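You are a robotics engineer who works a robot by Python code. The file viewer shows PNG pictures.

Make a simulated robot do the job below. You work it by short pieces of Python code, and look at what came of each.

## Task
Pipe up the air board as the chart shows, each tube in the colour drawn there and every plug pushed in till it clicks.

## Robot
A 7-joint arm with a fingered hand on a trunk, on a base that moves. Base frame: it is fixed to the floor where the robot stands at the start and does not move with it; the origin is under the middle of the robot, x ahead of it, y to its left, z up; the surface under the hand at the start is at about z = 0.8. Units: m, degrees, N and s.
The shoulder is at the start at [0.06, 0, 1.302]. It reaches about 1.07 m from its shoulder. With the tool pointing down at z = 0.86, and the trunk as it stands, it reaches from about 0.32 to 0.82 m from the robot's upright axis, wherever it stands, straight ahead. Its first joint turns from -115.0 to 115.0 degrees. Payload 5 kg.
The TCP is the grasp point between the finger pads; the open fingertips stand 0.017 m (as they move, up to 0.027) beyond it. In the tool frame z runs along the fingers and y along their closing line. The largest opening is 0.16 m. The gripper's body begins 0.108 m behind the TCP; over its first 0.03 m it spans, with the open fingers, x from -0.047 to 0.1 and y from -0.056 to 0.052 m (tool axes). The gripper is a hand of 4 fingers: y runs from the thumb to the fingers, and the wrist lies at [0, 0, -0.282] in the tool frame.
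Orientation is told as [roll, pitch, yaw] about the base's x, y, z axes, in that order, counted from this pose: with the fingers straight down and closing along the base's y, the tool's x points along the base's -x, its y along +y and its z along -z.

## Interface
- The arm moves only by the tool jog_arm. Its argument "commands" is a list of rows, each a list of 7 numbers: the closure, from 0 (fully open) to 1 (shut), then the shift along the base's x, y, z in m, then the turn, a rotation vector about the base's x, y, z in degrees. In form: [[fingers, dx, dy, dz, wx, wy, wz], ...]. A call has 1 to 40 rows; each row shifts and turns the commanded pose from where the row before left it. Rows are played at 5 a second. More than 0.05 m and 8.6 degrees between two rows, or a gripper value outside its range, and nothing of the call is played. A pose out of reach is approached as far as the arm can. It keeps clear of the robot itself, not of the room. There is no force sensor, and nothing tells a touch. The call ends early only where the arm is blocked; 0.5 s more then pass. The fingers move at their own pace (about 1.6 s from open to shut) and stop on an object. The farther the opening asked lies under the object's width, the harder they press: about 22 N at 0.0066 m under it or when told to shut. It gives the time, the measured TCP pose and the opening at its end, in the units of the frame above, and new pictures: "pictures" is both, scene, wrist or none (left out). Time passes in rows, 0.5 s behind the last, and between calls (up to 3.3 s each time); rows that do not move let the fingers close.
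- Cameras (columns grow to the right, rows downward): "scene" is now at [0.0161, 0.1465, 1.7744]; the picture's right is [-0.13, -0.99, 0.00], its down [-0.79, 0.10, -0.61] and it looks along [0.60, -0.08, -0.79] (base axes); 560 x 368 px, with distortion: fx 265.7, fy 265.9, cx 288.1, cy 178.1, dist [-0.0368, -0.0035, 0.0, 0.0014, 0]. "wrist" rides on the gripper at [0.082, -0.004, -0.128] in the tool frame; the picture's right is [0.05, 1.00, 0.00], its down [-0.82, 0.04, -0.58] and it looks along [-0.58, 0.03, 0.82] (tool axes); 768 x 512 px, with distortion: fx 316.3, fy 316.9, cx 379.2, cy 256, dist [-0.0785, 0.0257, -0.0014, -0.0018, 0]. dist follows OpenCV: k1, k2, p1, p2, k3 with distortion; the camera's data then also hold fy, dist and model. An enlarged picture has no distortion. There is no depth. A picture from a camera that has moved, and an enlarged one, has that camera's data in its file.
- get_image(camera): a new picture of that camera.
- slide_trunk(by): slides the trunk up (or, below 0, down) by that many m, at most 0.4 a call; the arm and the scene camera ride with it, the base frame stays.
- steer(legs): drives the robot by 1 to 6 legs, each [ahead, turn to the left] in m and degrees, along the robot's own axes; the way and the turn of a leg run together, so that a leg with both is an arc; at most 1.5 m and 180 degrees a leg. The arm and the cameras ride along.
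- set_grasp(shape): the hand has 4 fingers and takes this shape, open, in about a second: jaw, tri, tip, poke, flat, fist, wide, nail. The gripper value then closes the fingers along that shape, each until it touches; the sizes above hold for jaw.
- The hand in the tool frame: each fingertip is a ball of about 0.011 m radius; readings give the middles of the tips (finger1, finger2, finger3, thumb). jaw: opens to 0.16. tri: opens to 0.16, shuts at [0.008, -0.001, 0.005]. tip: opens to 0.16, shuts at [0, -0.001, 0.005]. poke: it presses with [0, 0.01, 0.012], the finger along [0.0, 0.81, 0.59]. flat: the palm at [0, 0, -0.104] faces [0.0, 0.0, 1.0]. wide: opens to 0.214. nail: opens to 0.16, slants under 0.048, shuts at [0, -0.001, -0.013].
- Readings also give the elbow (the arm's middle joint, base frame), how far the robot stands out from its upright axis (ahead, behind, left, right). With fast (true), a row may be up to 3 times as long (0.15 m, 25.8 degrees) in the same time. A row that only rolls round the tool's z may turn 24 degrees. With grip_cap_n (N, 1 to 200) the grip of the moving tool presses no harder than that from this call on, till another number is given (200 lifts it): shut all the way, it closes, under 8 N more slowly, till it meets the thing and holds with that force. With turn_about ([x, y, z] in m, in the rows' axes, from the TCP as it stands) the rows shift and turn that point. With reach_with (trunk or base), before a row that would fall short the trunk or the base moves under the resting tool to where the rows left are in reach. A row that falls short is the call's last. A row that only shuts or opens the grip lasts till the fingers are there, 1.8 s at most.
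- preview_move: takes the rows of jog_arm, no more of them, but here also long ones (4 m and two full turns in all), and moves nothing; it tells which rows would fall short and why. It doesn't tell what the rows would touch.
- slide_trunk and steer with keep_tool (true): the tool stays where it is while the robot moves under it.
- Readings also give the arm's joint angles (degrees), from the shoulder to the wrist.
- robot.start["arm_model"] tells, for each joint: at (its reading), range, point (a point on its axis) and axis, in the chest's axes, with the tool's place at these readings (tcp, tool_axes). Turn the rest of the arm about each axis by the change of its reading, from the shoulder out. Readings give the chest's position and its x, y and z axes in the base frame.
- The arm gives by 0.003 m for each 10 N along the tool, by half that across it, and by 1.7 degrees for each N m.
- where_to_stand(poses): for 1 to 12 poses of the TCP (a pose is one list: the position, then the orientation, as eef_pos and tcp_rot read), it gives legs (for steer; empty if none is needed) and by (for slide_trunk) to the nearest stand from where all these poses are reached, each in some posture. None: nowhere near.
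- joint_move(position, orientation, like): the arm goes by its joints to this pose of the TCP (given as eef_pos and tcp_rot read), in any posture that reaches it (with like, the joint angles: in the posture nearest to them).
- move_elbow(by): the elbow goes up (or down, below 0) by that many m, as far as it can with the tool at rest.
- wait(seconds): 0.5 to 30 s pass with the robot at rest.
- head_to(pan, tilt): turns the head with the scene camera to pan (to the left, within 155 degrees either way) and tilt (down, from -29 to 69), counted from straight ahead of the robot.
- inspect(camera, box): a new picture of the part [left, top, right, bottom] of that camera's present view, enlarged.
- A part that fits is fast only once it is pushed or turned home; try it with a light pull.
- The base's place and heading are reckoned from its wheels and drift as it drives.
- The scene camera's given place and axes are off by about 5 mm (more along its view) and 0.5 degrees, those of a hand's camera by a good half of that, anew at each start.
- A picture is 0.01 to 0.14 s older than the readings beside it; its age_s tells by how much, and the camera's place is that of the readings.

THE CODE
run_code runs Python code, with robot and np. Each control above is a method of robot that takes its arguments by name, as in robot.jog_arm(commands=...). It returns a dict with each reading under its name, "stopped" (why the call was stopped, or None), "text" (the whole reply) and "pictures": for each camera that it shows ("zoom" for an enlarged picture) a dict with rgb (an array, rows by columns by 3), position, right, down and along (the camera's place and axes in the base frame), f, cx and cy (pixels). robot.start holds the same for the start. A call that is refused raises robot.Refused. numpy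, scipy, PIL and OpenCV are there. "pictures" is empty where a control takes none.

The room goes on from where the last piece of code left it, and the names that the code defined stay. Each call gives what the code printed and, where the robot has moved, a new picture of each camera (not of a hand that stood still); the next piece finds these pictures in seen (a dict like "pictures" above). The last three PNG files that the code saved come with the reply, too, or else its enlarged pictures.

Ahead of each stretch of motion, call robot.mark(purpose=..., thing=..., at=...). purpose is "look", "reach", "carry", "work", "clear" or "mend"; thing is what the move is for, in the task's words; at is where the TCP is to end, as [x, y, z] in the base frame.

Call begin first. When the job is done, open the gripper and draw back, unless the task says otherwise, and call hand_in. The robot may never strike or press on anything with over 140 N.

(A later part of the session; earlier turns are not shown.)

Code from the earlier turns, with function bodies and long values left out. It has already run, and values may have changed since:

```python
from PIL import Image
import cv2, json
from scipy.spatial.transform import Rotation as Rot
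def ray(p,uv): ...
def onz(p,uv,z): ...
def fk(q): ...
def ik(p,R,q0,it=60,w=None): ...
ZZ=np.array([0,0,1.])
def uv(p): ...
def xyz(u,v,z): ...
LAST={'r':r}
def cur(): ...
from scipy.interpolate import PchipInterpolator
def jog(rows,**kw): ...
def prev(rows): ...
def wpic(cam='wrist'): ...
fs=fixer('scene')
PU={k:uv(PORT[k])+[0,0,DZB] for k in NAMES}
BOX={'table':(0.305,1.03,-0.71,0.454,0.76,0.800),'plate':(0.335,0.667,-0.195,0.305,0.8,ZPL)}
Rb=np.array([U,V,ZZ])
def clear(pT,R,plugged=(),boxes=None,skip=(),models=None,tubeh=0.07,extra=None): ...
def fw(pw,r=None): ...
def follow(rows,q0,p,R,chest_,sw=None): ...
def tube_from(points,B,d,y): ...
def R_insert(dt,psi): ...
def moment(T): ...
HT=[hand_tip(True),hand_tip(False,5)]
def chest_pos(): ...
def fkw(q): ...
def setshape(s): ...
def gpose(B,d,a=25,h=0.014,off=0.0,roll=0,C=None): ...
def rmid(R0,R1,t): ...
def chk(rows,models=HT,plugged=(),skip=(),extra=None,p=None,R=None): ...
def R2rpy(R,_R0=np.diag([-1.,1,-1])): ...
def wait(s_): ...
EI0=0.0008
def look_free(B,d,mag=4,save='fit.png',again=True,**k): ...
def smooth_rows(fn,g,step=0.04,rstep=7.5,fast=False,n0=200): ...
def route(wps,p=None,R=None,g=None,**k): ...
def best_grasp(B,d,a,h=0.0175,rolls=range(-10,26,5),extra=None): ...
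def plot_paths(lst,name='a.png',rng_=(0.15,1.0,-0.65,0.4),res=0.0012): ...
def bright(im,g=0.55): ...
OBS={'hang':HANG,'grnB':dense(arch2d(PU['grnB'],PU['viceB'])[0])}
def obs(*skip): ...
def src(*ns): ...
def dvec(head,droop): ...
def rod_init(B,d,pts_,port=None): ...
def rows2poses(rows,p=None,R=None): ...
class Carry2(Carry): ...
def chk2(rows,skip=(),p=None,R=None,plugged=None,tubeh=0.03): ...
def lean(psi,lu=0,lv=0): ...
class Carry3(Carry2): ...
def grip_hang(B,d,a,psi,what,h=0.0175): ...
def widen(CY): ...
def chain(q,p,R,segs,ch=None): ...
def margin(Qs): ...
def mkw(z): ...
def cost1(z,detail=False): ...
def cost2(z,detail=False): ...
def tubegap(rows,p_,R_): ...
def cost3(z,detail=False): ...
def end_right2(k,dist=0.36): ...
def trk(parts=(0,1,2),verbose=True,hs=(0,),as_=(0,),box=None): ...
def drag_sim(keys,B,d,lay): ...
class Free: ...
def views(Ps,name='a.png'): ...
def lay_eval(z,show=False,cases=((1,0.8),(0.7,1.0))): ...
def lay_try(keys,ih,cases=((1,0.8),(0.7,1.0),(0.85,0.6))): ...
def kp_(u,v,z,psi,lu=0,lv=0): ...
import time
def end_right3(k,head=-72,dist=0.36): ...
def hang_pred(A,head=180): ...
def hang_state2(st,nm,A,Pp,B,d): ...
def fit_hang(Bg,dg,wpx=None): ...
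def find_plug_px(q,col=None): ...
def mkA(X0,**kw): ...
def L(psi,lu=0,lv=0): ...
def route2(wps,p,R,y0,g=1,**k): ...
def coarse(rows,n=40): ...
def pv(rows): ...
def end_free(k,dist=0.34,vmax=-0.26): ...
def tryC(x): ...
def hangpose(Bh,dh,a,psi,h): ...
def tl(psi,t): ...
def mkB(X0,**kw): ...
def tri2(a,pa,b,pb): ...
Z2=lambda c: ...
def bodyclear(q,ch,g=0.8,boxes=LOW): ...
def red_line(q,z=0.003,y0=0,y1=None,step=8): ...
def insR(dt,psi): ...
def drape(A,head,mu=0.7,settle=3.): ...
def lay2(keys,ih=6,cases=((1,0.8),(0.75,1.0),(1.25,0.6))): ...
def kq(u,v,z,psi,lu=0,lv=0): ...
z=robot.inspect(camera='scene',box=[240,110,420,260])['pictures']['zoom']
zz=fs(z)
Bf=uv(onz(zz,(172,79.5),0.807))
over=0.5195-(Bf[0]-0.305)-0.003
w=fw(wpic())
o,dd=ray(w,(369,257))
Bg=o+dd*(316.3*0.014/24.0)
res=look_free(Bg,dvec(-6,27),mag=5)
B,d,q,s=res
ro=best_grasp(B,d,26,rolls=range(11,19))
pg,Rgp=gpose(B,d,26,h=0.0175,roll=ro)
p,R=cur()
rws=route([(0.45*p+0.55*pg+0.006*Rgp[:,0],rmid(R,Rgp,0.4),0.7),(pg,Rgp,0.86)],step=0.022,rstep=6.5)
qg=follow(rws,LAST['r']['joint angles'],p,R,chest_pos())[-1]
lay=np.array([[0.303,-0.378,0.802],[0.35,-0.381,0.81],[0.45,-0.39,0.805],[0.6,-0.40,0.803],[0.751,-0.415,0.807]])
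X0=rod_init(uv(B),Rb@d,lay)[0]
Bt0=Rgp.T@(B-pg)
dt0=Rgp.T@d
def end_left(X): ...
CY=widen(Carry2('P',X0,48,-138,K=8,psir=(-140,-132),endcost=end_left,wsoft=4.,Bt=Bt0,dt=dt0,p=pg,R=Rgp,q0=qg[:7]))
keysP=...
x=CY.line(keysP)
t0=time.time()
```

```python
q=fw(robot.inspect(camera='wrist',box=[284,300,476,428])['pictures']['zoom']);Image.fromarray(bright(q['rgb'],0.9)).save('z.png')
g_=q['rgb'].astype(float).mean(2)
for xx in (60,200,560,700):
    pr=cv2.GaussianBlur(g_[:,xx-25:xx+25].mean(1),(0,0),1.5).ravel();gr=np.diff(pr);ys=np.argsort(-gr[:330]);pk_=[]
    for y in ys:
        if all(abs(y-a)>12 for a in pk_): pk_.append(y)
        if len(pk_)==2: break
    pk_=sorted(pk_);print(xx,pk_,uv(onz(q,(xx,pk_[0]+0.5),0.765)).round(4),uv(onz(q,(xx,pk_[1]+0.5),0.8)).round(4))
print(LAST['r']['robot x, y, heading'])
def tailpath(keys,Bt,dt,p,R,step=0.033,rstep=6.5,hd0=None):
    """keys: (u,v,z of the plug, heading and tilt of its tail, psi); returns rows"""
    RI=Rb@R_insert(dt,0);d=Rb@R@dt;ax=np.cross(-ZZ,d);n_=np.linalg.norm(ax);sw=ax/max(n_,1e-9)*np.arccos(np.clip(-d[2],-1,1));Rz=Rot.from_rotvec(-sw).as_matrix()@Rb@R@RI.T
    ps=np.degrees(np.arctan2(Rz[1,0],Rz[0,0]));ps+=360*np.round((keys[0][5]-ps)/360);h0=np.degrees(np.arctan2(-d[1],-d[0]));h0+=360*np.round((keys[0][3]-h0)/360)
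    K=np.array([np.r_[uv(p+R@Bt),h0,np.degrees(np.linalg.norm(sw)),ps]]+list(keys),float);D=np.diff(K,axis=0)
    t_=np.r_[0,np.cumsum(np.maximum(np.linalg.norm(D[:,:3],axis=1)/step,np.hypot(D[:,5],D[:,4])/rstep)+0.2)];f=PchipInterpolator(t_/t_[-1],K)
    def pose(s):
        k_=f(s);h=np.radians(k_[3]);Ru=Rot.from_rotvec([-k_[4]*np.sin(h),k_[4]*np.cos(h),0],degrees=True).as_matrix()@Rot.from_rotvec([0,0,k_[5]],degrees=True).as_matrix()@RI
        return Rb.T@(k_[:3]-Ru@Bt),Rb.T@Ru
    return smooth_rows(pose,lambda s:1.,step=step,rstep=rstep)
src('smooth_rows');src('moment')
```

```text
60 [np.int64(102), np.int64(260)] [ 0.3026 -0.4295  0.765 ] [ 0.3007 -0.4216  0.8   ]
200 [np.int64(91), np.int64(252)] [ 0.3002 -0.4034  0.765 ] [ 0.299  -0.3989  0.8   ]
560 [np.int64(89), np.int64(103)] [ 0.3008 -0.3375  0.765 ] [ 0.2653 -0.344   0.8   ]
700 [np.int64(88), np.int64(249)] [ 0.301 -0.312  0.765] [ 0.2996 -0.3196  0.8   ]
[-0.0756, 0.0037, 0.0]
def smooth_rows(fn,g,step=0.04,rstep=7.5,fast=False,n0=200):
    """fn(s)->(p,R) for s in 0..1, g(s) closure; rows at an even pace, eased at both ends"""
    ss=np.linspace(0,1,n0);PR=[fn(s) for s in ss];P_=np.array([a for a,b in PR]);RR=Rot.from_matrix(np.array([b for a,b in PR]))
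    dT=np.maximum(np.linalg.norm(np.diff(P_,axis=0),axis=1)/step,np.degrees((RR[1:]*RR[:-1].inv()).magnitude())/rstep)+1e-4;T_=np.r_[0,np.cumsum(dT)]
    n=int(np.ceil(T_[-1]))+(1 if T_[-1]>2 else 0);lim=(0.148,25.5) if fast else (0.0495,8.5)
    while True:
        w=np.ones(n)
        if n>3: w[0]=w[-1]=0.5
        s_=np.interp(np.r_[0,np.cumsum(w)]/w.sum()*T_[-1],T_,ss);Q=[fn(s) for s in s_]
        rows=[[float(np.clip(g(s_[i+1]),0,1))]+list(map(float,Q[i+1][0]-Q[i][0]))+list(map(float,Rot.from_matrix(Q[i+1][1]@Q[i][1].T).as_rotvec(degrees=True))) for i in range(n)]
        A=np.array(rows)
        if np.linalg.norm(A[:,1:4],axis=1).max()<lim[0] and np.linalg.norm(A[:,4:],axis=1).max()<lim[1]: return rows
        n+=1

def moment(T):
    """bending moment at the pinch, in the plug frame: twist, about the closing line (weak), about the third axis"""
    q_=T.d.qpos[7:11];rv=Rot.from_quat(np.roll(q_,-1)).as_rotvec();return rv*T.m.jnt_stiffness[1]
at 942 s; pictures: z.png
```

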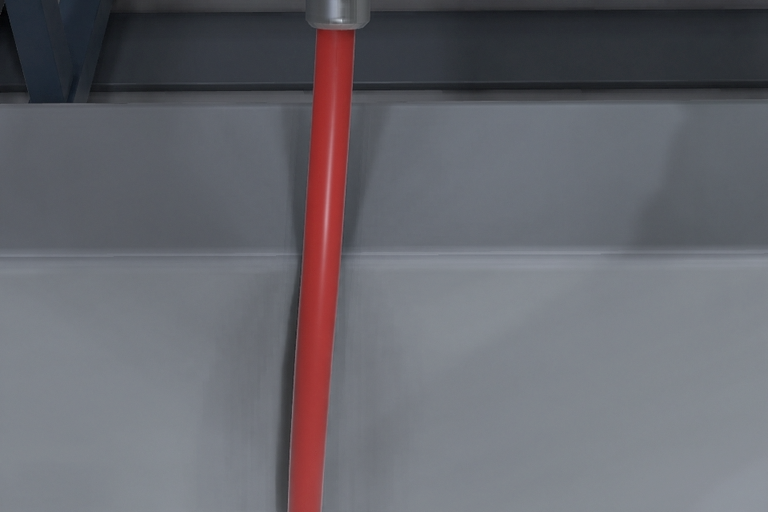

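```python
pg,Rgp=gpose(B,d,27,h=0.0175,roll=14.5);Bt0=Rgp.T@(B-pg);dt0=Rgp.T@d;print(clear(uv(pg),Rgp,models=HT))
def simP(segs,pause=1.0,ei=1.15,draw=True):
    global EI0
    e0=EI0;EI0=e0*ei;T=tube_from(lay,uv(B),Rb@d,Rb@Rgp[:,1]);EI0=e0;p_,R_=pg,Rgp;sn=[];RW_=[];path=[]
    for keys in segs:
        rows=tailpath(keys,Bt0,dt0,p_,R_) if not isinstance(keys,dict) else keys['rows'];Ms=[];E=[];RW_.append(rows)
        for row in rows+[[1,0,0,0,0,0,0]]*int(pause/0.2):
            p_=p_+np.array(row[1:4]);R_=Rot.from_rotvec(row[4:7],degrees=True).as_matrix()@R_;T.go(Rb@(p_+R_@Bt0),Rb@R_@dt0,Rb@R_[:,1],0.2);Ms.append(moment(T));sn.append(T.pts());E.append(T.end()[0]);path.append(uv(p_+R_@Bt0))
        Ms=np.array(Ms)*1e3;print(len(rows),'hinge',' '.join('%d'%round(v) for v in Ms[:,1]));print('   other',' '.join('%d'%round(v) for v in Ms[:,2]));print('   end',np.array(E)[::4].round(2).tolist())
    if draw: plot_paths([(s_,(200,200,200)) for s_ in sn[::3]]+[(np.array(path),(255,0,255)),(sn[-1],(255,0,0))]+[(v,(0,160,0)) for v in OBS.values()],name='a.png',rng_=(-0.1,0.9,-0.6,0.7),res=0.0015)
    return RW_,T
segA=[(0.20,-0.372,0.83,-3,68,28),(0.16,-0.355,0.96,-8,66,62),(0.13,-0.30,1.08,-20,62,68),(0.14,-0.19,1.07,-38,58,52),(0.165,0.0,0.98,-48,55,42),(0.18,0.2,0.95,-62,52,28),(0.21,0.33,0.95,-105,48,-15),(0.29,0.40,0.96,-165,45,-75),(0.40,0.41,0.98,-215,42,-125),(0.475,0.36,0.985,-236,38,-142)]
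segD=[(0.54,0.25,0.96,-238,28,-140),(0.58,0.155,0.915,-238,12,-138),(0.592,0.12,0.884,-238,0,-138)]
RW_,T=simP([segA,segD])
```

```text
(np.float64(0.0060781565186798), 'f3', 'table')
58 hinge 9 9 8 8 8 8 7 7 6 5 5 4 3 2 1 1 2 1 1 1 0 0 0 -1 -1 -1 -1 -1 -1 -1 0 1 2 3 4 5 6 7 8 8 11 0 -11 -11 -3 5 8 5 0 -2 -1 1 2 2 1 0 -1 -3 -4 -3 -2 -1 -1
   other -3 -4 -4 -5 -7 -8 -9 -11 -12 -13 -14 -15 -17 -17 -18 -18 -18 -18 -18 -17 -17 -16 -16 -16 -16 -16 -16 -16 -16 -16 -22 -14 -17 -16 -16 -16 -17 -16 -16 -15 -21 -31 -23 -23 -26 -25 -24 -26 -26 -25 -25 -26 -26 -26 -26 -25 -26 -27 -27 -27 -26 -26 -26
   end [[0.75, -0.41, 0.81], [0.7, -0.41, 0.81], [0.65, -0.41, 0.81], [0.55, -0.4, 0.81], [0.49, -0.39, 0.81], [0.48, -0.38, 0.81], [0.44, -0.34, 0.81], [0.39, -0.26, 0.81], [0.35, -0.17, 0.82], [0.32, -0.11, 0.81], [0.22, 0.07, 0.63], [0.1, 0.33, 0.58], [0.15, 0.44, 0.58], [0.26, 0.43, 0.59], [0.35, 0.52, 0.62], [0.38, 0.5, 0.61]]
11 hinge -2 -3 -4 -5 -6 -8 -9 -10 -11 -11 -12 -11 -11 -11 -11 -11
   other -26 -26 -27 -27 -27 -28 -26 -27 -27 -26 -25 -24 -24 -24 -24 -24
   end [[0.39, 0.47, 0.61], [0.43, 0.48, 0.64], [0.46, 0.5, 0.71], [0.47, 0.5, 0.74]]
at 942 s; pictures: a.png
```

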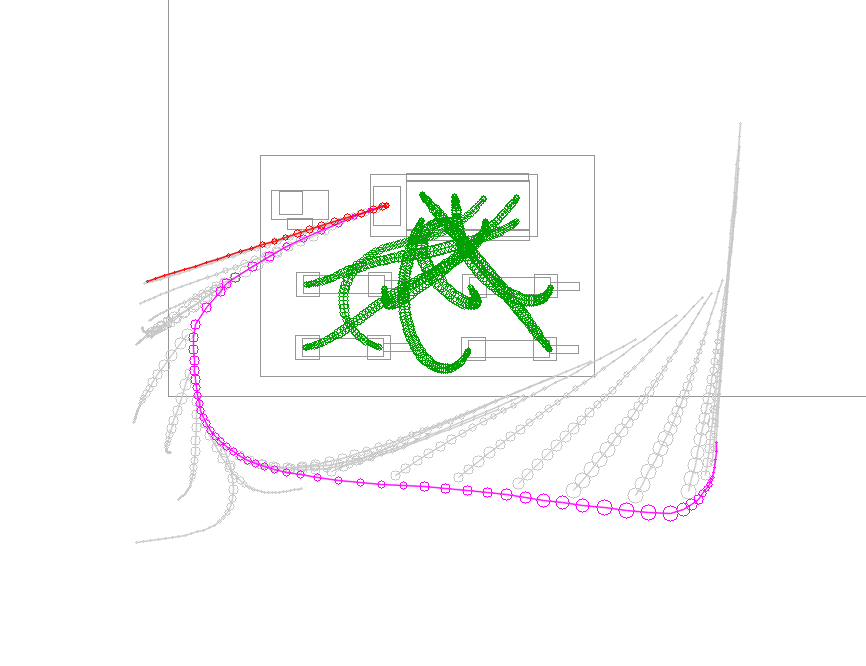

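```python
segA=[(0.19,-0.375,0.82,-3,72,30),(0.14,-0.372,0.94,-5,78,66),(0.075,-0.36,1.08,-8,82,80),(0.06,-0.33,1.17,-15,82,75)]
segB=[(0.11,-0.24,1.12,-32,70,58),(0.155,-0.08,1.02,-48,58,42),(0.175,0.12,0.96,-58,52,32),(0.20,0.29,0.95,-95,48,-5),(0.27,0.36,0.96,-150,45,-60),(0.36,0.36,0.985,-190,42,-98)]
segD=[(0.47,0.31,0.985,-200,34,-102),(0.555,0.245,0.945,-200,18,-98),(0.588,0.22,0.905,-200,7,-95),(0.596,0.214,0.884,-200,0,-95)]
B0_=dict(BOX);BOX.update(r1=[0.470,0.476,0.242,0.248,0.8,0.93],r2=[0.376,0.382,0.243,0.249,0.8,0.93])
try: RW_,T=simP([segA,segB,segD]);print(T.end())
finally: BOX.pop('r1');BOX.pop('r2')
```

```text
19 hinge 9 8 7 7 7 7 6 6 5 4 4 3 2 1 1 1 1 1 1 0 0 0 0 0
   other -3 -3 -4 -4 -5 -6 -7 -8 -9 -10 -11 -11 -12 -12 -13 -14 -15 -16 -16 -15 -15 -15 -15 -15
   end [[0.74, -0.41, 0.81], [0.7, -0.41, 0.81], [0.66, -0.41, 0.81], [0.57, -0.41, 0.81], [0.45, -0.4, 0.81], [0.39, -0.39, 0.81]]
38 hinge 0 -2 -3 -4 -5 -6 -6 -6 -6 -6 -5 -4 -1 -2 -2 -2 -2 -1 0 1 2 3 4 1 -6 -10 -3 3 6 5 -1 -4 -2 1 3 2 0 -2 -2 -2 -1 0 0
   other -13 -12 -13 -12 -11 -11 -11 -10 -9 -10 -10 -13 -17 -16 -16 -16 -16 -16 -17 -17 -17 -17 -18 -32 -26 -24 -27 -23 -24 -27 -27 -25 -25 -25 -26 -26 -26 -26 -26 -26 -26 -26 -26
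   end [[0.39, -0.39, 0.81], [0.38, -0.39, 0.81], [0.38, -0.39, 0.81], [0.38, -0.38, 0.81], [0.34, -0.29, 0.81], [0.31, -0.19, 0.81], [0.12, 0.4, 0.6], [0.2, 0.13, 0.6], [0.09, 0.32, 0.59], [0.2, 0.38, 0.6], [0.22, 0.38, 0.6]]
12 hinge -1 -2 -3 -4 -4 -4 -5 -6 -7 -8 -8 -8 -8 -8 -8 -8 -8
   other -26 -25 -26 -29 -28 -25 -29 -27 -27 -28 -27 -28 -27 -27 -27 -27 -27
   end [[0.2, 0.39, 0.61], [0.29, 0.38, 0.63], [0.26, 0.35, 0.69], [0.25, 0.36, 0.71], [0.25, 0.35, 0.71]]
(array([0.2504, 0.353 , 0.7114]), array([-0.4471,  0.1831, -0.8755]))
at 942 s; pictures: a.png
```

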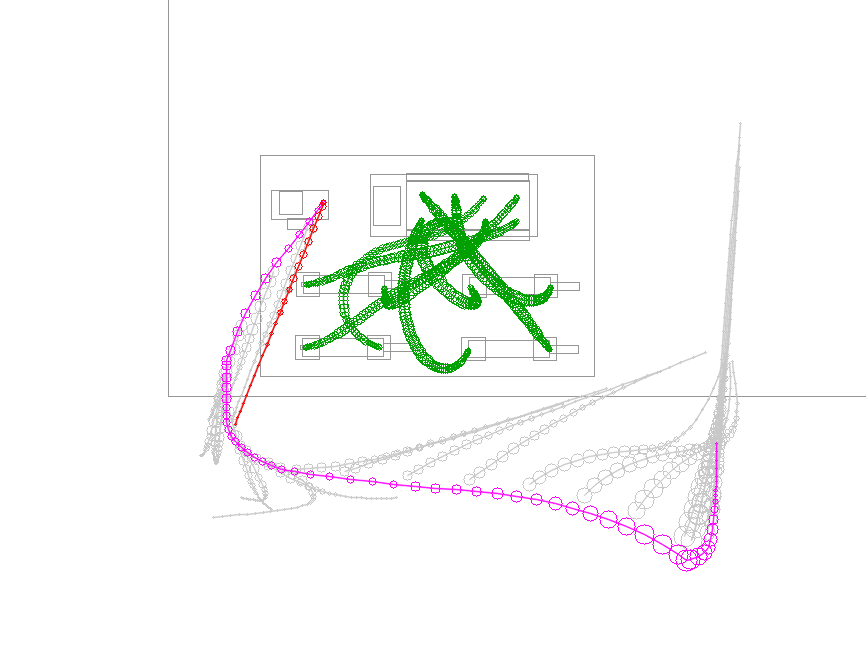

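```python
pg,Rgp=gpose(B,d,27,h=0.017,roll=14.5);Bt0=Rgp.T@(B-pg);dt0=Rgp.T@d
segA=[(0.21,-0.375,0.83,-3,72,30),(0.21,-0.375,0.94,-4,72,66),(0.27,-0.375,1.09,-8,60,80),(0.30,-0.36,1.215,-18,48,72)]
segB=[(0.235,-0.25,1.235,-32,45,58),(0.195,-0.06,1.23,-40,45,50),(0.195,0.16,1.22,-50,45,40),(0.225,0.33,1.21,-95,45,-5),(0.29,0.385,1.21,-160,45,-70),(0.40,0.36,1.215,-215,45,-125),(0.485,0.29,1.21,-235,45,-143)]
segD=[(0.505,0.265,1.14,-235,48,-143),(0.545,0.20,1.04,-235,42,-140),(0.578,0.145,0.945,-235,22,-138),(0.589,0.125,0.902,-235,7,-137),(0.592,0.12,0.884,-235,0,-137)]
RW_,T=simP([segA,segB,segD]);print(T.end());print(T.pts()[::3].round(3).tolist())
```

```text
20 hinge 9 8 8 7 7 7 7 6 5 5 4 3 2 2 1 1 1 1 1 0 -1 -1 0 0 1
   other -3 -3 -4 -4 -6 -7 -8 -9 -10 -11 -13 -14 -15 -16 -18 -19 -20 -22 -25 -27 -26 -26 -25 -25 -25
   end [[0.75, -0.41, 0.81], [0.72, -0.41, 0.81], [0.71, -0.41, 0.81], [0.68, -0.41, 0.81], [0.61, -0.41, 0.81], [0.37, -0.4, 0.82], [0.45, -0.4, 0.83]]
47 hinge 0 -1 -1 -1 -1 -1 -1 -1 -1 -1 -1 -1 -1 -1 -1 0 0 0 0 0 0 0 0 0 0 0 0 1 1 0 0 0 0 0 0 0 0 1 1 1 1 1 1 0 0 -1 -1 -2 -2 -1 -1 0
   other -26 -26 -25 -25 -25 -26 -26 -26 -25 -25 -26 -26 -26 -26 -26 -26 -26 -26 -26 -26 -26 -26 -26 -26 -26 -26 -26 -26 -26 -26 -26 -26 -26 -26 -26 -26 -26 -26 -26 -26 -26 -26 -26 -25 -25 -25 -26 -26 -26 -26 -25 -26
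   end [[0.41, -0.39, 0.83], [0.36, -0.33, 0.85], [0.32, -0.22, 0.85], [0.3, -0.08, 0.84], [0.29, 0.04, 0.84], [0.26, 0.13, 0.83], [0.21, 0.18, 0.82], [0.17, 0.23, 0.83], [0.15, 0.3, 0.82], [0.16, 0.37, 0.83], [0.22, 0.42, 0.83], [0.33, 0.45, 0.83], [0.42, 0.4, 0.82]]
15 hinge -1 -1 0 -1 -1 -1 -1 -1 -1 -1 -2 -3 -5 -8 -12 -10 -10 -10 -10 -10
   other -24 -18 -14 -12 -11 -10 -9 -8 -8 -7 -7 -7 -7 -8 -8 -8 -8 -8 -8 -8
   end [[0.4, 0.41, 0.81], [0.4, 0.41, 0.81], [0.4, 0.41, 0.81], [0.41, 0.41, 0.81], [0.41, 0.41, 0.81]]
(array([0.412 , 0.408 , 0.8064]), array([-0.8989,  0.2562, -0.3554]))
[[0.592, 0.12, 0.914], [0.595, 0.146, 0.969], [0.598, 0.204, 0.988], [0.593, 0.264, 0.972], [0.578, 0.312, 0.935], [0.55, 0.349, 0.893], [0.509, 0.375, 0.854], [0.458, 0.395, 0.825]]
at 942 s; pictures: a.png
```

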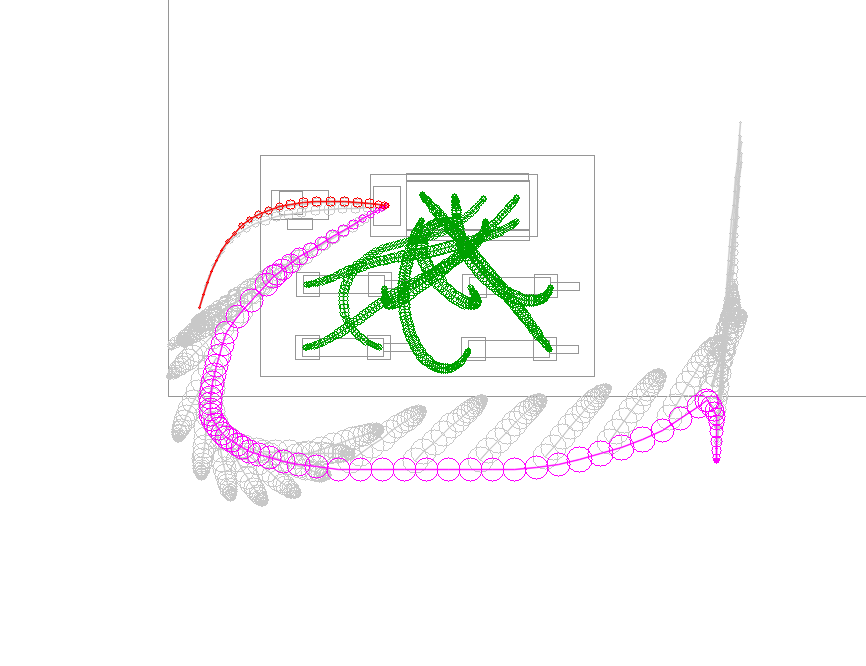

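```python
def with_arches(fn,names=('whtA','grnA','grnB')):
    ks=[]
    for nm in names:
        P=OBS[nm];P=P[P[:,1]>0.12][::2]
        for i,c in enumerate(P): BOX['_%s%d'%(nm,i)]=[c[0]-0.004,c[0]+0.004,c[1]-0.004,c[1]+0.004,c[2]-0.004,c[2]+0.004];ks.append('_%s%d'%(nm,i))
    try: return fn()
    finally:
        for k_ in ks: BOX.pop(k_)
def landD(E,th=-226,ps=-135):
    hd_=np.array([np.cos(np.radians(th)),np.sin(np.radians(th))]);P0=np.array(E)-0.135*hd_;Pp=PU['P'][:2]
    seg0=[(0.3,0.38,1.22,-160,45,-70),(*P0,1.22,th,45,th+90)]
    f=lambda t:P0+(Pp-P0)*t
    return seg0,[(*f(0.15),1.145,th,48,th+90),(*f(0.55),1.04,th+2,44,ps),(*f(0.87),0.945,th+4,24,ps),(*f(0.98),0.902,th+4,8,ps),(*Pp,0.884,th+4,0,ps)]
import io,contextlib
def runD(E,ei=1.15,**k):
    s0,sD=landD(E,**k);buf=io.StringIO()
    with contextlib.redirect_stdout(buf): RW_,T=with_arches(lambda:simP([segA,segB[:4]+s0,sD+[(*PU['P'][:2],0.861,-222,0,sD[-1][5])]],ei=ei,draw=False,pause=1.6))
    Ls=buf.getvalue().split('\n');print(E,ei);print(Ls[-4]);print(Ls[-3]);print('   ',T.end()[0].round(3),T.pts()[[3,6,9,12]].round(2).tolist())
t0=time.time()
for E in ((0.365,0.41),(0.385,0.39),(0.35,0.38),(0.35,0.425)): runD(E)
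print(time.time()-t0)
```

```text
(0.365, 0.41) 1.15
17 hinge 0 0 0 0 0 1 1 3 5 8 7 6 6 5 4 4 3 2 2 2 2 2 2 2 2
   other -25 -19 -15 -13 -11 -10 -9 -9 -9 -11 -11 -11 -12 -13 -13 -15 -13 -11 -11 -11 -11 -11 -11 -11 -11
    [0.35  0.418 0.806] [[0.57, 0.13, 0.95], [0.53, 0.17, 0.97], [0.48, 0.21, 0.97], [0.44, 0.24, 0.94]]
(0.385, 0.39) 1.15
16 hinge 0 0 0 0 0 1 2 3 6 9 8 7 6 6 5 4 4 4 4 4 4 4 4 4
   other -25 -19 -15 -13 -11 -10 -9 -9 -9 -10 -11 -12 -11 -13 -11 -11 -11 -11 -11 -11 -10 -10 -10 -10
    [0.368 0.399 0.807] [[0.57, 0.13, 0.95], [0.53, 0.15, 0.98], [0.47, 0.19, 0.98], [0.43, 0.22, 0.95]]
(0.35, 0.38) 1.15
16 hinge 0 0 0 0 0 0 1 2 3 6 9 9 10 4 4 5 4 4 4 4 4 4 4 4
   other -25 -19 -15 -13 -11 -10 -9 -8 -8 -9 -11 -14 -19 -10 -12 -13 -11 -11 -11 -11 -11 -10 -10 -10
    [0.334 0.385 0.808] [[0.57, 0.13, 0.95], [0.53, 0.15, 0.98], [0.47, 0.19, 0.98], [0.43, 0.22, 0.95]]
(0.35, 0.425) 1.15
17 hinge 0 0 0 0 0 1 1 3 5 7 7 5 5 3 2 0 0 0 0 0 0 0 0 0 0
   other -25 -19 -15 -13 -11 -10 -9 -9 -10 -11 -11 -12 -13 -14 -15 -14 -12 -12 -12 -12 -12 -12 -12 -12 -12
    [0.337 0.433 0.806] [[0.57, 0.14, 0.95], [0.53, 0.18, 0.97], [0.49, 0.22, 0.95], [0.45, 0.26, 0.92]]
157.00320482254028
at 942 s; pictures: none, as the robot has not moved
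```

```python
s0,sD=landD((0.36,0.415),th=-228,ps=-136);segB2=segB[:4]+s0
def build(p_,R_,Bt,dt,segs):
    out=[]
    for keys in segs:
        rows=tailpath(keys,Bt,dt,p_,R_);out.append(rows);pu_,Ru_=rows2poses(rows,p_,R_)[-1];p_,R_=Rb.T@pu_,Rb.T@Ru_
    return out
RA,RB_,RD_=build(pg,Rgp,Bt0,dt0,[segA,segB2,sD]);allr=RA+RB_+RD_;print(len(RA),len(RB_),len(RD_))
chk2(allr,p=pg,R=Rgp);chk(allr,extra=obs(),p=pg,R=Rgp)
p,R=cur();ch=chest_pos();q0=np.array(LAST['r']['joint angles'])
rws=route([(0.45*p+0.55*pg+0.006*Rgp[:,0],rmid(R,Rgp,0.4),0.7),(pg,Rgp,0.86)],step=0.022,rstep=6.5)
for seed in ([30,56,-10,115,-130,-15,-15],[15,58,-22,115,-115,-25,-10],[0,62,-32,115,-105,-38,-5]):
    qL,ok=ik(p-ch,R,seed);dev=[np.linalg.norm(fkw((1-t_)*q0+t_*qL)[0]-p) for t_ in np.linspace(0,1,11)]
    Qs=follow(rws+allr,qL,p,R,ch);print(qL.round(0),ok,'wobble',round(max(dev),3),margin([Qs]));print(Qs[len(rws)-1::8].round(0),Qs[-1].round(0))
```

```text
20 46 16
 rigid 10 15 22 30 40 49 57 67 79 98 126 156 186 216 248 282 316 351 386 402 400 397 393 389 383 377 374 372 371 369 367 368 369 366 365 366 366 364 364 361 358 357 356 356 357 357 359 360 361 362 364 364 364 364 363 361 359 356 353 351 348 346 344 343 342 340 324 292 262 234 208 186 165 141 120 101 88 78 61 45 32 28 ('thumb', 'table')
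8 14 20 28 38 47 55 64 76 94 123 153 183 213 245 279 313 325 340 347 344 337 331 324 315 306 300 295 288 281 275 265 256 250 245 240 239 242 247 256 265 276 286 297 302 304 306 308 310 312 314 315 315 315 314 311 309 305 301 297 292 288 283 279 276 274 259 229 198 169 141 113 86 61 41 33 29 32 22 24 23 22 ('thumb', 'table')
[  30.   57.  -12.  116. -125.  -14.   -8.] True wobble 0.045 (array([0., 0., 0., 0., 0., 0., 0.]), np.float64(0.0))
[[   5.   78.  -33.   84. -136.  -63.   37.    1.]
 [  17.   82.  -25.   60. -134. -119.   39.    1.]
 [  39.  145.  147.   18.  -57. -164.  172.    0.]
 [  41.  140.  147.   16.  -57. -164.  172.    0.]
 [  69.  120.  135.  133. -163. -139.  172.    1.]
 [  94.   52.  133.  147. -161.  -33.  101.    0.]
 [  48.   18.  147.  147. -102.   54.   80.    0.]
 [  57.  -18.  147.  114.  -67.   77.   75.    0.]
 [  88.  -18.  147.   82.  -59.  111.   66.    0.]
 [ 101.  -18.  147.   91.  -48.   88.   82.    0.]
 [ 112.  -18.  143.   92.   -4.   69.   31.    0.]] [112. -18. 138.  91.   5.  76.  13.   0.]
[  24.   59.  -18.  116. -110.  -19.  -17.] True wobble 0.05 (array([0., 0., 0., 0., 0., 0., 0.]), np.float64(0.0))
[[   2.   79.  -37.   84. -130.  -65.   34.    1.]
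 [  15.   83.  -29.   60. -130. -120.   37.    1.]
 [  41.  146.  147.   21.  -58. -164.  172.    0.]
 [  41.  140.  147.   16.  -57. -164.  172.    0.]
 [  69.  120.  135.  133. -163. -139.  172.    1.]
 [  94.   52.  133.  147. -161.  -33.  101.    0.]
 [  48.   18.  147.  147. -102.   54.   80.    0.]
 [  57.  -18.  147.  114.  -67.   77.   75.    0.]
 [  88.  -18.  147.   82.  -59.  111.   66.    0.]
 [ 101.  -18.  147.   91.  -48.   88.   82.    0.]
 [ 112.  -18.  143.   92.   -4.   69.   31.    0.]] [112. -18. 138.  91.   5.  76.  13.   0.]
[ 14.  62. -29. 116. -94. -30. -22.] True wobble 0.058 (array([0., 0., 0., 0., 0., 0., 0.]), np.float64(0.0))
[[  -1.   82.  -41.   84. -124.  -67.   31.    1.]
 [  13.   84.  -33.   60. -126. -120.   35.    1.]
 [  36.  143.  147.   13.  -55. -164.  172.    0.]
 [  41.  140.  147.   16.  -57. -164.  172.    0.]
 [  69.  120.  135.  133. -163. -139.  172.    1.]
 [  94.   52.  133.  147. -161.  -33.  101.    0.]
 [  48.   18.  147.  147. -102.   54.   80.    0.]
 [  57.  -18.  147.  114.  -67.   77.   75.    0.]
 [  88.  -18.  147.   82.  -59.  111.   66.    0.]
 [ 101.  -18.  147.   91.  -48.   88.   82.    0.]
 [ 112.  -18.  143.   92.   -4.   69.   31.    0.]] [112. -18. 138.  91.   5.  76.  13.   0.]
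at 942 s; pictures: none, as the robot has not moved
```

```python
segA=[(0.21,-0.372,0.83,-3,66,30),(0.20,-0.35,0.94,-8,58,62),(0.215,-0.29,1.08,-18,44,72),(0.215,-0.22,1.205,-30,38,60)]
segB2=[(0.195,-0.06,1.225,-38,38,52),(0.20,0.15,1.22,-50,38,40),(0.235,0.32,1.215,-95,38,-5),(0.31,0.375,1.215,-160,38,-70),(0.45,0.315,1.215,-228,42,-138)]
RA,RB_,RD_=build(pg,Rgp,Bt0,dt0,[segA,segB2,sD]);allr=RA+RB_+RD_;print(len(RA),len(RB_),len(RD_))
for seed in ([30,56,-10,115,-130,-15,-15],[0,62,-32,115,-105,-38,-5]):
  qL,ok=ik(p-ch,R,seed)
  for dz in (0,-0.1):
    q_=qL
    for t_ in np.linspace(0,1,5)[1:]: q_,ok=ik(p-ch-[0,0,dz*t_],R,q_)
    Qs=follow(rws+allr,q_,p,R,ch+[0,0,dz]);print(qL.round(0),dz,margin([Qs]));print(Qs[len(rws)-1::8].round(0),Qs[-1].round(0))
```

```text
20 41 16
[  30.   57.  -12.  116. -125.  -14.   -8.] 0 (array([11.,  0., 32.,  0.,  0., 41.,  0.]), np.float64(0.0))
[[   5.   78.  -33.   84. -136.  -63.   37.    1.]
 [  17.   73.  -26.   73. -137. -105.   24.    1.]
 [  21.   41.  -18.   94. -129. -120.    7.    1.]
 [  14.    8.  -19.  122. -123. -115.   25.    1.]
 [  -1.  -18.   -0.  147. -110.  -88.   46.    0.]
 [ -47.  -18.   25.  147. -164.   -8.  153.    0.]
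 [   7.  -18.   76.  132. -136.  -40.  172.    0.]
 [  32.  -18.   80.  118. -128.  -51.  172.    0.]
 [  48.  -18.   85.  118. -124.  -42.  172.    0.]
 [  79.  -18.  102.  115. -123.  -37.  172.    0.]] [ 101.  -18.  115.  103. -129.  -55.  172.    0.]
[  30.   57.  -12.  116. -125.  -14.   -8.] -0.1 (array([12.,  0., 37.,  0.,  0., 18.,  0.]), np.float64(0.0))
[[   3.   65.  -34.   92. -141.  -67.   39.    1.]
 [  16.   61.  -26.   79. -138. -112.   27.    1.]
 [  21.   33.  -19.   91. -119. -138.   21.    1.]
 [  14.    1.  -18.  114. -110. -137.   45.    1.]
 [   1.  -18.    1.  140. -103. -107.   67.    0.]
 [ -56.  -18.   16.  145. -164.  -37.  170.    0.]
 [   4.  -18.   66.  125. -139.  -51.  172.    0.]
 [  33.  -18.   74.  113. -130.  -60.  172.    0.]
 [  49.  -18.   79.  115. -126.  -49.  172.    0.]
 [  77.  -18.   95.  112. -126.  -45.  172.    0.]] [ 100.  -18.  110.   99. -130.  -65.  172.    0.]
[ 14.  62. -29. 116. -94. -30. -22.] 0 (array([11.,  0., 32.,  0.,  0., 38.,  0.]), np.float64(0.0))
[[  -1.   82.  -41.   84. -124.  -67.   31.    1.]
 [  12.   76.  -35.   73. -128. -107.   20.    1.]
 [  13.   43.  -30.   94. -123. -122.    3.    1.]
 [   1.    9.  -33.  122. -121. -116.   24.    1.]
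 [ -10.  -18.   -8.  147. -112.  -85.   47.    0.]
 [ -47.  -18.   25.  147. -164.   -8.  153.    0.]
 [   7.  -18.   76.  132. -136.  -40.  172.    0.]
 [  32.  -18.   80.  118. -128.  -51.  172.    0.]
 [  48.  -18.   85.  118. -124.  -42.  172.    0.]
 [  79.  -18.  102.  115. -123.  -37.  172.    0.]] [ 101.  -18.  115.  103. -129.  -55.  172.    0.]
[ 14.  62. -29. 116. -94. -30. -22.] -0.1 (array([12.,  0., 37.,  0.,  0., 16.,  0.]), np.float64(0.0))
[[  -4.   70.  -45.   92. -127.  -72.   32.    1.]
 [   9.   65.  -37.   79. -129. -114.   22.    1.]
 [  12.   35.  -31.   91. -114. -139.   17.    1.]
 [   1.    1.  -31.  114. -109. -137.   45.    1.]
 [   0.  -18.    1.  140. -103. -107.   67.    0.]
 [ -56.  -18.   16.  145. -164.  -37.  170.    0.]
 [   4.  -18.   66.  125. -139.  -51.  172.    0.]
 [  33.  -18.   74.  113. -130.  -60.  172.    0.]
 [  49.  -18.   79.  115. -126.  -49.  172.    0.]
 [  77.  -18.   95.  112. -126.  -45.  172.    0.]] [ 100.  -18.  110.   99. -130.  -65.  172.    0.]
at 942 s; pictures: none, as the robot has not moved
```

```python
import time
ch=chest_pos()
print(uv(pg),R2rpy(Rgp))
for q0 in [(30,57,-12,116,55,14,168),(20,57,-25,116,80,20,150),(10,60,-40,116,90,30,140),(0,65,-50,116,100,35,130)]:
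    q,ok=ik(pg-ch,Rgp,q0);print(q.round(0),ok,uv(fk(q)[2][3]+ch).round(2))
segA2=[(0.21,-0.372,0.83,-3,66,30),(0.20,-0.35,0.94,-6,58,66),(0.205,-0.30,1.08,-10,44,80),(0.19,-0.22,1.205,-10,38,80)]
segB3=[(0.17,-0.06,1.225,0,38,90),(0.17,0.15,1.225,15,38,105),(0.22,0.29,1.22,50,38,140),(0.33,0.32,1.22,95,40,185),(0.45,0.315,1.22,132,44,222)]
s0,sD=landD((0.36,0.415),th=132,ps=224);print(s0,sD)
RWs=build(pg,Rgp,Bt0,dt0,[segA2+segB3,sD])
for q0 in [(30,57,-12,116,55,14,168),(10,60,-40,116,90,30,140)]:
    q,ok=ik(pg-ch,Rgp,q0)
    Q=follow(RWs[0]+RWs[1],q,pg,Rgp,ch);print(len(RWs[0]),len(RWs[1]));print(Q[::4].round(0));print(margin([Q]))
```

```text
[ 0.2563 -0.376   0.7801] [13.1013 25.9863 30.2863]
[ -3.  83. -44.  84.  23.  69. 172.] True [ 0.35 -0.12  1.29]
[ -3.  83. -44.  84.  23.  69. 172.] True [ 0.35 -0.12  1.29]
[ -3.  84. -44.  84.  23.  69. 172.] True [ 0.35 -0.12  1.29]
[ -4.  85. -47.  84.  26.  71. 169.] True [ 0.36 -0.11  1.28]
[(0.3, 0.38, 1.22, -160, 45, -70), (np.float64(0.45033263185844585), np.float64(0.31467544856055174), 1.22, 132, 45, 222)] [(np.float64(0.4715648515028131), np.float64(0.28551408139384526), 1.145, 132, 48, 222), (np.float64(0.5281841038877922), np.float64(0.20775043561596135), 1.04, 134, 44, 224), (np.float64(0.5734795057957756), np.float64(0.14553951899365425), 0.945, 136, 24, 224), (np.float64(0.5890498002016449), np.float64(0.12415451640473618), 0.902, 136, 8, 224), (np.float64(0.5918807628208939), np.float64(0.12026633411584199), 0.884, 136, 0, 224)]
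50 16
[[  -2.   84.  -44.   83.   19.   73.  171.    1.]
 [   5.   81.  -41.   74.   -5.   97.  149.    1.]
 [  12.   74.  -34.   74.  -20.  111.  122.    1.]
 [  14.   56.  -29.   85.  -28.  117.  100.    1.]
 [   9.   36.  -31.   98.  -33.  121.   96.    1.]
 [  -1.   17.  -31.  113.  -35.  122.  103.    1.]
 [ -14.    4.  -23.  126.  -30.  117.  118.    1.]
 [ -27.    1.  -12.  129.  -17.  112.  134.    1.]
 [ -40.   10.    1.  119.  -11.  111.  141.    1.]
 [ -47.   26.   10.   96.  -28.  123.  131.    1.]
 [ -51.   39.   17.   77.  -60.  145.  105.    1.]
 [ -60.   46.   13.   64.  -92.  163.   67.    1.]
 [ -61.   48.   15.   62. -100.  147.   59.    1.]
 [ -56.   52.   21.   69.  -99.  135.   73.    1.]
 [ -44.   58.   26.   75.  -98.  118.   84.    1.]
 [ -28.   65.   33.   73.  -91.  103.   80.    1.]
 [ -20.   77.   36.   53.  -81.  105.   51.    1.]]
(array([ 50.,  19., 102.,  18.,  64.,   1.,   1.]), np.float64(1.0))
50 16
[[ -2.  84. -45.  83.  19.  73. 170.   1.]
 [  5.  82. -42.  74.  -5.  98. 149.   1.]
 [ 12.  74. -34.  74. -19. 111. 122.   1.]
 [ 13.  56. -30.  85. -28. 117. 100.   1.]
 [  9.  36. -31.  98. -33. 121.  96.   1.]
 [ -2.  17. -31. 113. -35. 122. 103.   1.]
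 [-15.   4. -24. 126. -30. 117. 118.   1.]
 [-27.   1. -12. 129. -17. 112. 134.   1.]
 [-40.  10.   0. 119. -11. 111. 141.   1.]
 [-48.  26.  10.  96. -28. 123. 131.   1.]
 [-51.  39.  17.  77. -60. 145. 105.   1.]
 [-60.  46.  12.  64. -92. 163.  67.   1.]
 [-61.  48.  14.  62. -99. 147.  59.   1.]
 [-56.  52.  20.  69. -99. 134.  73.   1.]
 [-44.  58.  26.  75. -98. 118.  84.   1.]
 [-28.  65.  33.  73. -91. 103.  80.   1.]
 [-20.  77.  36.  53. -81. 104.  51.   1.]]
(array([ 50.,  19., 102.,  18.,  64.,   1.,   2.]), np.float64(1.0))
at 942 s; pictures: none, as the robot has not moved
```

```python
def swivel_of(q):
    _,_,ps,_=fk(np.array(q[:7],float));S_0,E_0,W_0=ps[1],ps[3],ps[5];a=(W_0-S_0)/np.linalg.norm(W_0-S_0);up=ZZ-a*a[2];up/=np.linalg.norm(up);lf=np.cross(up,a);e=E_0-S_0
    return np.degrees(np.arctan2(e@lf,e@up))
def ik_sw(p,R,q0,sw,it=80):
    q=np.array(q0,float)
    for _ in range(it):
        pp,RR,ps,ax=fk(q);s=swivel_of(q);e=np.r_[p-pp,0.3*Rot.from_matrix(R@RR.T).as_rotvec(),0.2*np.radians(sw-s)]
        if np.linalg.norm(e)<1e-4: return q,True
        J=np.vstack([np.cross(ax,pp-ps).T,0.3*ax.T,0.2*np.array([(swivel_of(q+0.1*np.eye(7)[i])-s)/0.1 for i in range(7)])])
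        dq=np.degrees(J.T@np.linalg.solve(J@J.T+1e-5*np.eye(7),e));dq*=min(1,12/np.abs(dq).max());q=q+dq
    return q,False
def follow_sw(rows,q0,p,R,ch,sw):
    q=np.array(q0,float);out=[]
    for i,row in enumerate(rows):
        p=p+np.array(row[1:4]);R=Rot.from_rotvec(row[4:7],degrees=True).as_matrix()@R
        q,ok=ik_sw(p-ch,R,q,sw if np.isscalar(sw) else sw[i]);out.append(np.r_[q,ok])
    return np.array(out)
segA2=[(0.21,-0.372,0.83,-3,66,30),(0.20,-0.36,0.94,-3,58,66),(0.205,-0.34,1.08,0,44,86),(0.20,-0.30,1.205,10,38,100)]
segB3=[(0.21,-0.2,1.235,45,38,135),(0.225,-0.02,1.235,72,38,162),(0.24,0.16,1.235,85,38,175),(0.32,0.29,1.23,105,40,195),(0.45,0.315,1.22,132,44,222)]
RWs=build(pg,Rgp,Bt0,dt0,[segA2+segB3,sD]);print(len(RWs[0]),len(RWs[1]))
print('now swivel',swivel_of(LAST['r']['joint angles']))
np.set_printoptions(linewidth=200,suppress=True)
for sw in (-30,0,30,60):
    q,ok=ik_sw(pg-ch,Rgp,(-3,83,-44,84,23,69,172),sw);print('sw',sw,q.round(0))
    Q=follow_sw(RWs[0]+RWs[1],q,pg,Rgp,ch,sw);print(Q[1::5].round(0).astype(int).tolist());print(margin([Q]))
print(robot.preview_move(commands=[[0,0,0,0.1,0,0,0],[0,0,0,0,0,0,60]])['text'])
```

```text
45 16
now swivel 0.07854699802906506
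sw -30 [ 49.  76.  28.  84. -72.  75. 228.]
[[48, 77, 28, 79, -73, 87, 215, 1], [50, 75, 30, 74, -76, 113, 170, 1], [54, 62, 34, 81, -75, 124, 134, 1], [62, 43, 46, 91, -77, 135, 110, 1], [63, 32, 63, 105, -84, 139, 98, 1], [54, 28, 81, 119, -79, 134, 104, 1], [21, 29, 77, 116, -70, 133, 114, 1], [-19, 35, 57, 98, -74, 141, 111, 1], [-46, 48, 41, 69, -132, 182, 49, 0], [-48, 55, 38, 67, -174, 207, 11, 1], [-39, 60, 35, 75, -200, 235, -10, 1], [-26, 67, 33, 69, -206, 260, -45, 1]]
(array([ 48.,  46.,  65.,  27., -44., -97., -51.]), np.float64(0.0))
sw 0 [ 28.  71.  -0.  84. -34.  61. 213.]
[[28, 72, 0, 79, -39, 74, 202, 1], [31, 70, 0, 74, -45, 102, 160, 1], [33, 56, 0, 81, -48, 114, 122, 1], [30, 35, 0, 91, -53, 124, 97, 1], [14, 19, 0, 105, -60, 122, 87, 1], [-14, 8, 0, 119, -57, 117, 90, 1], [-42, 10, 0, 116, -52, 121, 97, 1], [-61, 23, 0, 98, -54, 132, 95, 1], [-69, 43, 0, 69, -81, 146, 66, 1], [-68, 49, 0, 67, -83, 129, 69, 1], [-60, 55, 0, 75, -73, 104, 83, 1], [-44, 62, 0, 69, -53, 85, 67, 1]]
(array([ 43.,  25., 147.,  27.,  78.,  18., -37.]), np.float64(1.0))
sw 30 [  8.  76. -28.  84.   4.  61. 188.]
[[9, 77, -28, 79, -5, 74, 181, 1], [13, 75, -30, 74, -19, 101, 142, 1], [11, 62, -34, 81, -26, 114, 102, 1], [-1, 43, -46, 91, -35, 123, 76, 1], [-35, 32, -63, 105, -40, 116, 67, 1], [-82, 28, -81, 119, -39, 110, 69, 1], [-105, 29, -77, 116, -37, 119, 73, 1], [-102, 35, -57, 98, -40, 132, 71, 1], [-91, 49, -41, 69, -56, 139, 54, 1], [-88, 55, -38, 67, -53, 118, 60, 1], [-80, 60, -35, 75, -42, 93, 72, 1], [-62, 67, -33, 69, -20, 80, 52, 1]]
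(array([  6.,  46.,  65.,  27., 107.,  23., -14.]), np.float64(1.0))
sw 60 [ -8.  89. -53.  84.  32.  76. 164.]
[[-5, 90, -53, 79, 20, 86, 159, 1], [0, 87, -56, 74, 1, 112, 121, 1], [-3, 76, -62, 81, -11, 125, 78, 1], [-15, 62, -75, 91, -24, 133, 49, 1], [-43, 55, -88, 105, -26, 120, 41, 1], [-83, 54, -97, 119, -25, 112, 42, 1], [-108, 54, -95, 116, -29, 126, 44, 1], [-113, 56, -84, 98, -35, 144, 41, 1], [-102, 63, -72, 69, -40, 142, 34, 1], [-100, 68, -68, 67, -29, 117, 44, 1], [-93, 74, -64, 75, -14, 93, 53, 1], [-74, 79, -61, 69, 8, 87, 32, 1]]
(array([ -2.,  65.,  50.,  27., 123.,  14.,   9.]), np.float64(1.0))
every row is in reach
fingertips at the last pose, as now bent (base frame): [[0.188, -0.283, 0.91], [0.23, -0.264, 0.888], [0.204, -0.226, 0.91], [0.406, -0.314, 0.891]]
at 942 s; pictures: scene, wrist
```

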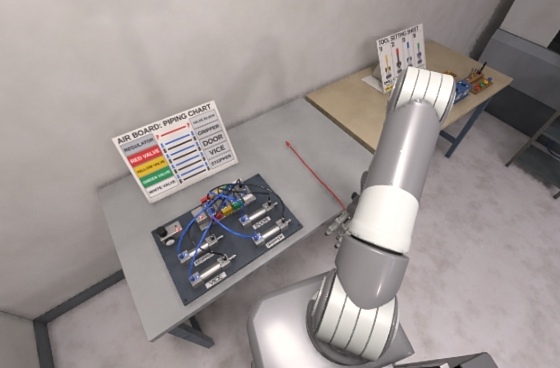

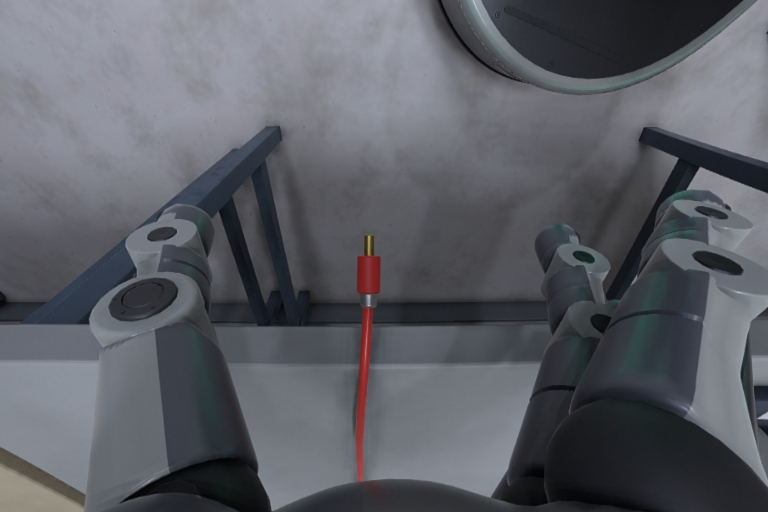

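```python
t0=time.time()
sDf=sD+[(*PU['P'][:2],0.861,136,0,224)]
RW_,T=with_arches(lambda:simP([segA2+segB3,sDf],pause=1.6))
print(T.end()[0].round(3),time.time()-t0)
print({k:np.round(v,3).tolist() for k,v in BOX.items()})
for k,v in OBS.items(): print(k,v.min(0).round(3),v.max(0).round(3))
```

```text
45 hinge 10 9 9 9 8 8 7 7 6 5 3 2 1 0 -1 -2 -2 -3 -1 0 0 -2 -3 -3 -1 0 0 -1 -1 -1 0 0 0 0 0 0 0 1 1 1 0 0 0 0 0 0 0 0 0 0 0 0 0
   other -3 -4 -5 -6 -8 -9 -10 -12 -13 -15 -16 -18 -20 -20 -22 -23 -25 -27 -28 -27 -27 -25 -26 -27 -27 -27 -26 -26 -27 -27 -27 -27 -27 -27 -27 -27 -27 -27 -26 -26 -26 -26 -26 -26 -26 -26 -26 -26 -26 -26 -26 -26 -26
   end [[0.75, -0.41, 0.81], [0.71, -0.41, 0.81], [0.68, -0.41, 0.81], [0.61, -0.4, 0.81], [0.44, -0.36, 0.81], [0.36, -0.19, 0.85], [0.29, -0.09, 0.85], [0.29, 0.09, 0.86], [0.26, 0.24, 0.86], [0.25, 0.35, 0.86], [0.28, 0.45, 0.85], [0.35, 0.43, 0.84], [0.34, 0.43, 0.84], [0.35, 0.43, 0.83]]
17 hinge 0 0 0 0 0 0 1 2 4 6 8 6 6 5 4 3 3 3 3 3 3 3 3 3 3
   other -25 -19 -15 -13 -11 -10 -9 -8 -9 -10 -11 -11 -12 -13 -14 -13 -14 -13 -13 -13 -13 -13 -13 -13 -13
   end [[0.35, 0.43, 0.82], [0.34, 0.44, 0.81], [0.34, 0.43, 0.81], [0.34, 0.42, 0.81], [0.34, 0.42, 0.81], [0.34, 0.42, 0.81], [0.34, 0.42, 0.81]]
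[0.344 0.424 0.807] 27.851622343063354
{'table': [0.305, 1.03, -0.71, 0.447, 0.765, 0.8], 'plate': [0.335, 0.667, -0.191, 0.309, 0.8, 0.812], 'stopA': [0.456, 0.491, 0.22, 0.256, 0.8, 0.85], 'stopB': [0.456, 0.491, 0.113, 0.148, 0.8, 0.85], 'stopbar': [0.46, 0.486, 0.123, 0.245, 0.8, 0.845], 'stoprod': [0.467, 0.479, 0.08, 0.123, 0.825, 0.838], 'viceA': [0.361, 0.396, 0.221, 0.257, 0.8, 0.85], 'viceB': [0.361, 0.396, 0.114, 0.148, 0.8, 0.85], 'vicebar': [0.366, 0.392, 0.124, 0.246, 0.8, 0.845], 'vicerod': [0.373, 0.385, 0.081, 0.124, 0.825, 0.838], 'doorA': [0.453, 0.488, -0.029, 0.006, 0.8, 0.85], 'doorB': [0.453, 0.488, -0.136, -0.102, 0.8, 0.85], 'doorbar': [0.458, 0.484, -0.126, -0.004, 0.8, 0.845], 'doorrod': [0.465, 0.477, -0.169, -0.126, 0.825, 0.838], 'gripA': [0.359, 0.394, -0.028, 0.007, 0.8, 0.85], 'gripB': [0.359, 0.394, -0.135, -0.101, 0.8, 0.85], 'gripbar': [0.363, 0.389, -0.125, -0.003, 0.8, 0.845], 'griprod': [0.37, 0.382, -0.168, -0.125, 0.825, 0.838], 'valves': [0.554, 0.629, -0.094, 0.091, 0.8, 0.86], 'fcap': [0.539, 0.555, -0.094, 0.091, 0.8, 0.859], 'bcap': [0.628, 0.64, -0.093, 0.09, 0.8, 0.872], 'Pblk': [0.561, 0.621, 0.1, 0.14, 0.8, 0.86], 'rail': [0.545, 0.638, -0.106, 0.144, 0.8, 0.824], 'reg': [0.571, 0.615, 0.208, 0.293, 0.8, 0.86], 'knob': [0.578, 0.613, 0.246, 0.281, 0.8, 0.895], 'gauge': [0.556, 0.572, 0.232, 0.268, 0.82, 0.858]}
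grnB [ 0.379 -0.026  0.903] [0.603 0.185 0.971]
grnA [ 0.379 -0.029  0.904] [0.567 0.242 0.994]
whtB [ 0.444 -0.075  0.904] [0.604 0.123 1.043]
whtA [ 0.474 -0.074  0.904] [0.567 0.24  1.009]
doorA [ 0.444 -0.015  0.904] [0.57  0.068 1.068]
doorB [ 0.449 -0.125  0.904] [0.605 0.018 1.053]
gripA [ 0.347 -0.003  0.881] [0.57  0.094 1.028]
gripB [ 0.375 -0.125  0.881] [0.608 0.067 1.026]
at 942 s; pictures: a.png
```

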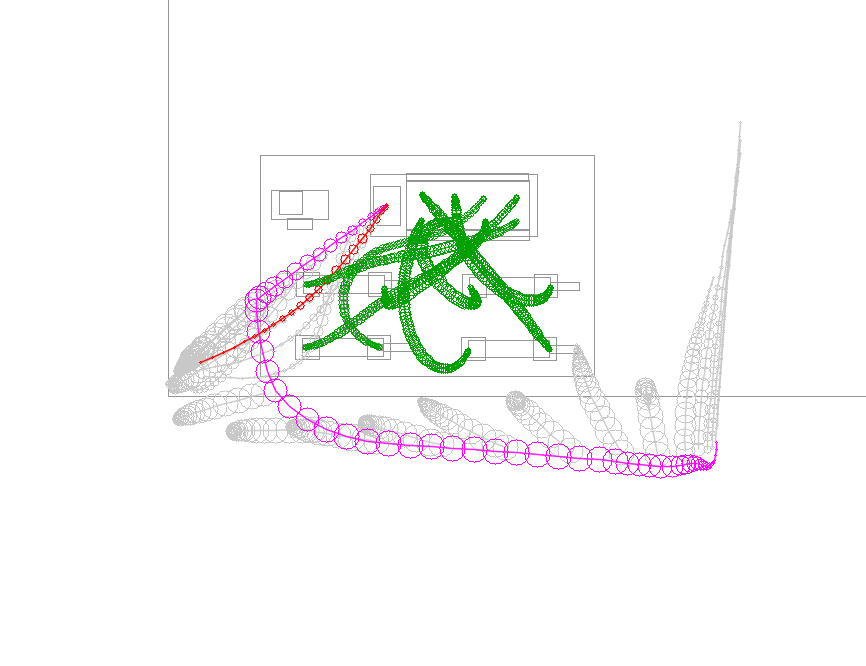

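```python
segA2=[(0.222,-0.373,0.82,-3,80,26),(0.215,-0.365,0.93,-3,74,62),(0.21,-0.35,1.07,0,56,86),(0.20,-0.335,1.20,12,42,102)]
segB3=[(0.20,-0.28,1.25,52,38,142),(0.22,-0.08,1.25,78,38,168),(0.24,0.15,1.245,88,38,178),(0.33,0.29,1.235,105,38,195),(0.465,0.305,1.22,128,40,218)]
s0,sD=landD((0.382,0.412),th=128,ps=224);sD[0]=sD[0][:4]+(45,220)
sDf=sD+[(*PU['P'][:2],0.861,132,0,224)]
RW_,T=with_arches(lambda:simP([segA2+segB3,sDf],pause=1.6))
print(T.end()[0].round(3),T.end()[1].round(2),T.pts().round(3).tolist())
```

```text
49 hinge 5 6 6 5 5 6 6 6 5 5 4 4 3 2 1 -1 -1 -2 -2 -2 0 1 -1 -2 -3 -2 -1 0 0 -1 -1 -1 0 0 0 0 0 0 0 0 0 1 1 1 1 1 0 0 0 0 -1 0 0 0 0 0 0
   other -2 -2 -2 -2 -3 -4 -6 -7 -8 -10 -11 -13 -14 -16 -18 -19 -21 -22 -25 -27 -27 -27 -26 -25 -26 -27 -27 -27 -26 -26 -27 -27 -27 -27 -27 -27 -27 -27 -27 -27 -27 -27 -27 -27 -26 -26 -26 -26 -26 -27 -26 -26 -26 -26 -26 -26 -26
   end [[0.75, -0.41, 0.81], [0.74, -0.42, 0.81], [0.72, -0.42, 0.81], [0.67, -0.41, 0.81], [0.55, -0.39, 0.81], [0.27, -0.28, 0.83], [0.34, -0.21, 0.87], [0.27, -0.04, 0.88], [0.25, 0.07, 0.87], [0.25, 0.22, 0.87], [0.25, 0.35, 0.87], [0.29, 0.45, 0.86], [0.38, 0.42, 0.84], [0.36, 0.43, 0.84], [0.37, 0.42, 0.84]]
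17 hinge 0 0 -1 -1 -1 -1 0 1 2 5 8 7 5 5 4 4 3 3 3 3 3 3 3 3 3
   other -26 -20 -16 -14 -12 -10 -9 -8 -8 -9 -11 -11 -11 -12 -13 -14 -12 -12 -12 -12 -11 -11 -11 -11 -11
   end [[0.37, 0.43, 0.83], [0.36, 0.44, 0.81], [0.36, 0.43, 0.81], [0.36, 0.42, 0.81], [0.36, 0.42, 0.81], [0.36, 0.42, 0.81], [0.36, 0.42, 0.81]]
[0.364 0.423 0.807] [-0.24  0.88 -0.41] [[0.592, 0.12, 0.891], [0.59, 0.122, 0.912], [0.583, 0.126, 0.931], [0.572, 0.133, 0.948], [0.559, 0.142, 0.961], [0.543, 0.153, 0.97], [0.527, 0.165, 0.975], [0.51, 0.177, 0.977], [0.494, 0.19, 0.975], [0.479, 0.203, 0.969], [0.465, 0.216, 0.961], [0.452, 0.229, 0.95], [0.441, 0.242, 0.939], [0.431, 0.255, 0.926], [0.421, 0.269, 0.913], [0.413, 0.283, 0.899], [0.406, 0.297, 0.886], [0.399, 0.312, 0.873], [0.393, 0.327, 0.861], [0.387, 0.343, 0.849], [0.381, 0.36, 0.838], [0.376, 0.378, 0.828], [0.371, 0.396, 0.819]]
at 942 s; pictures: a.png
```

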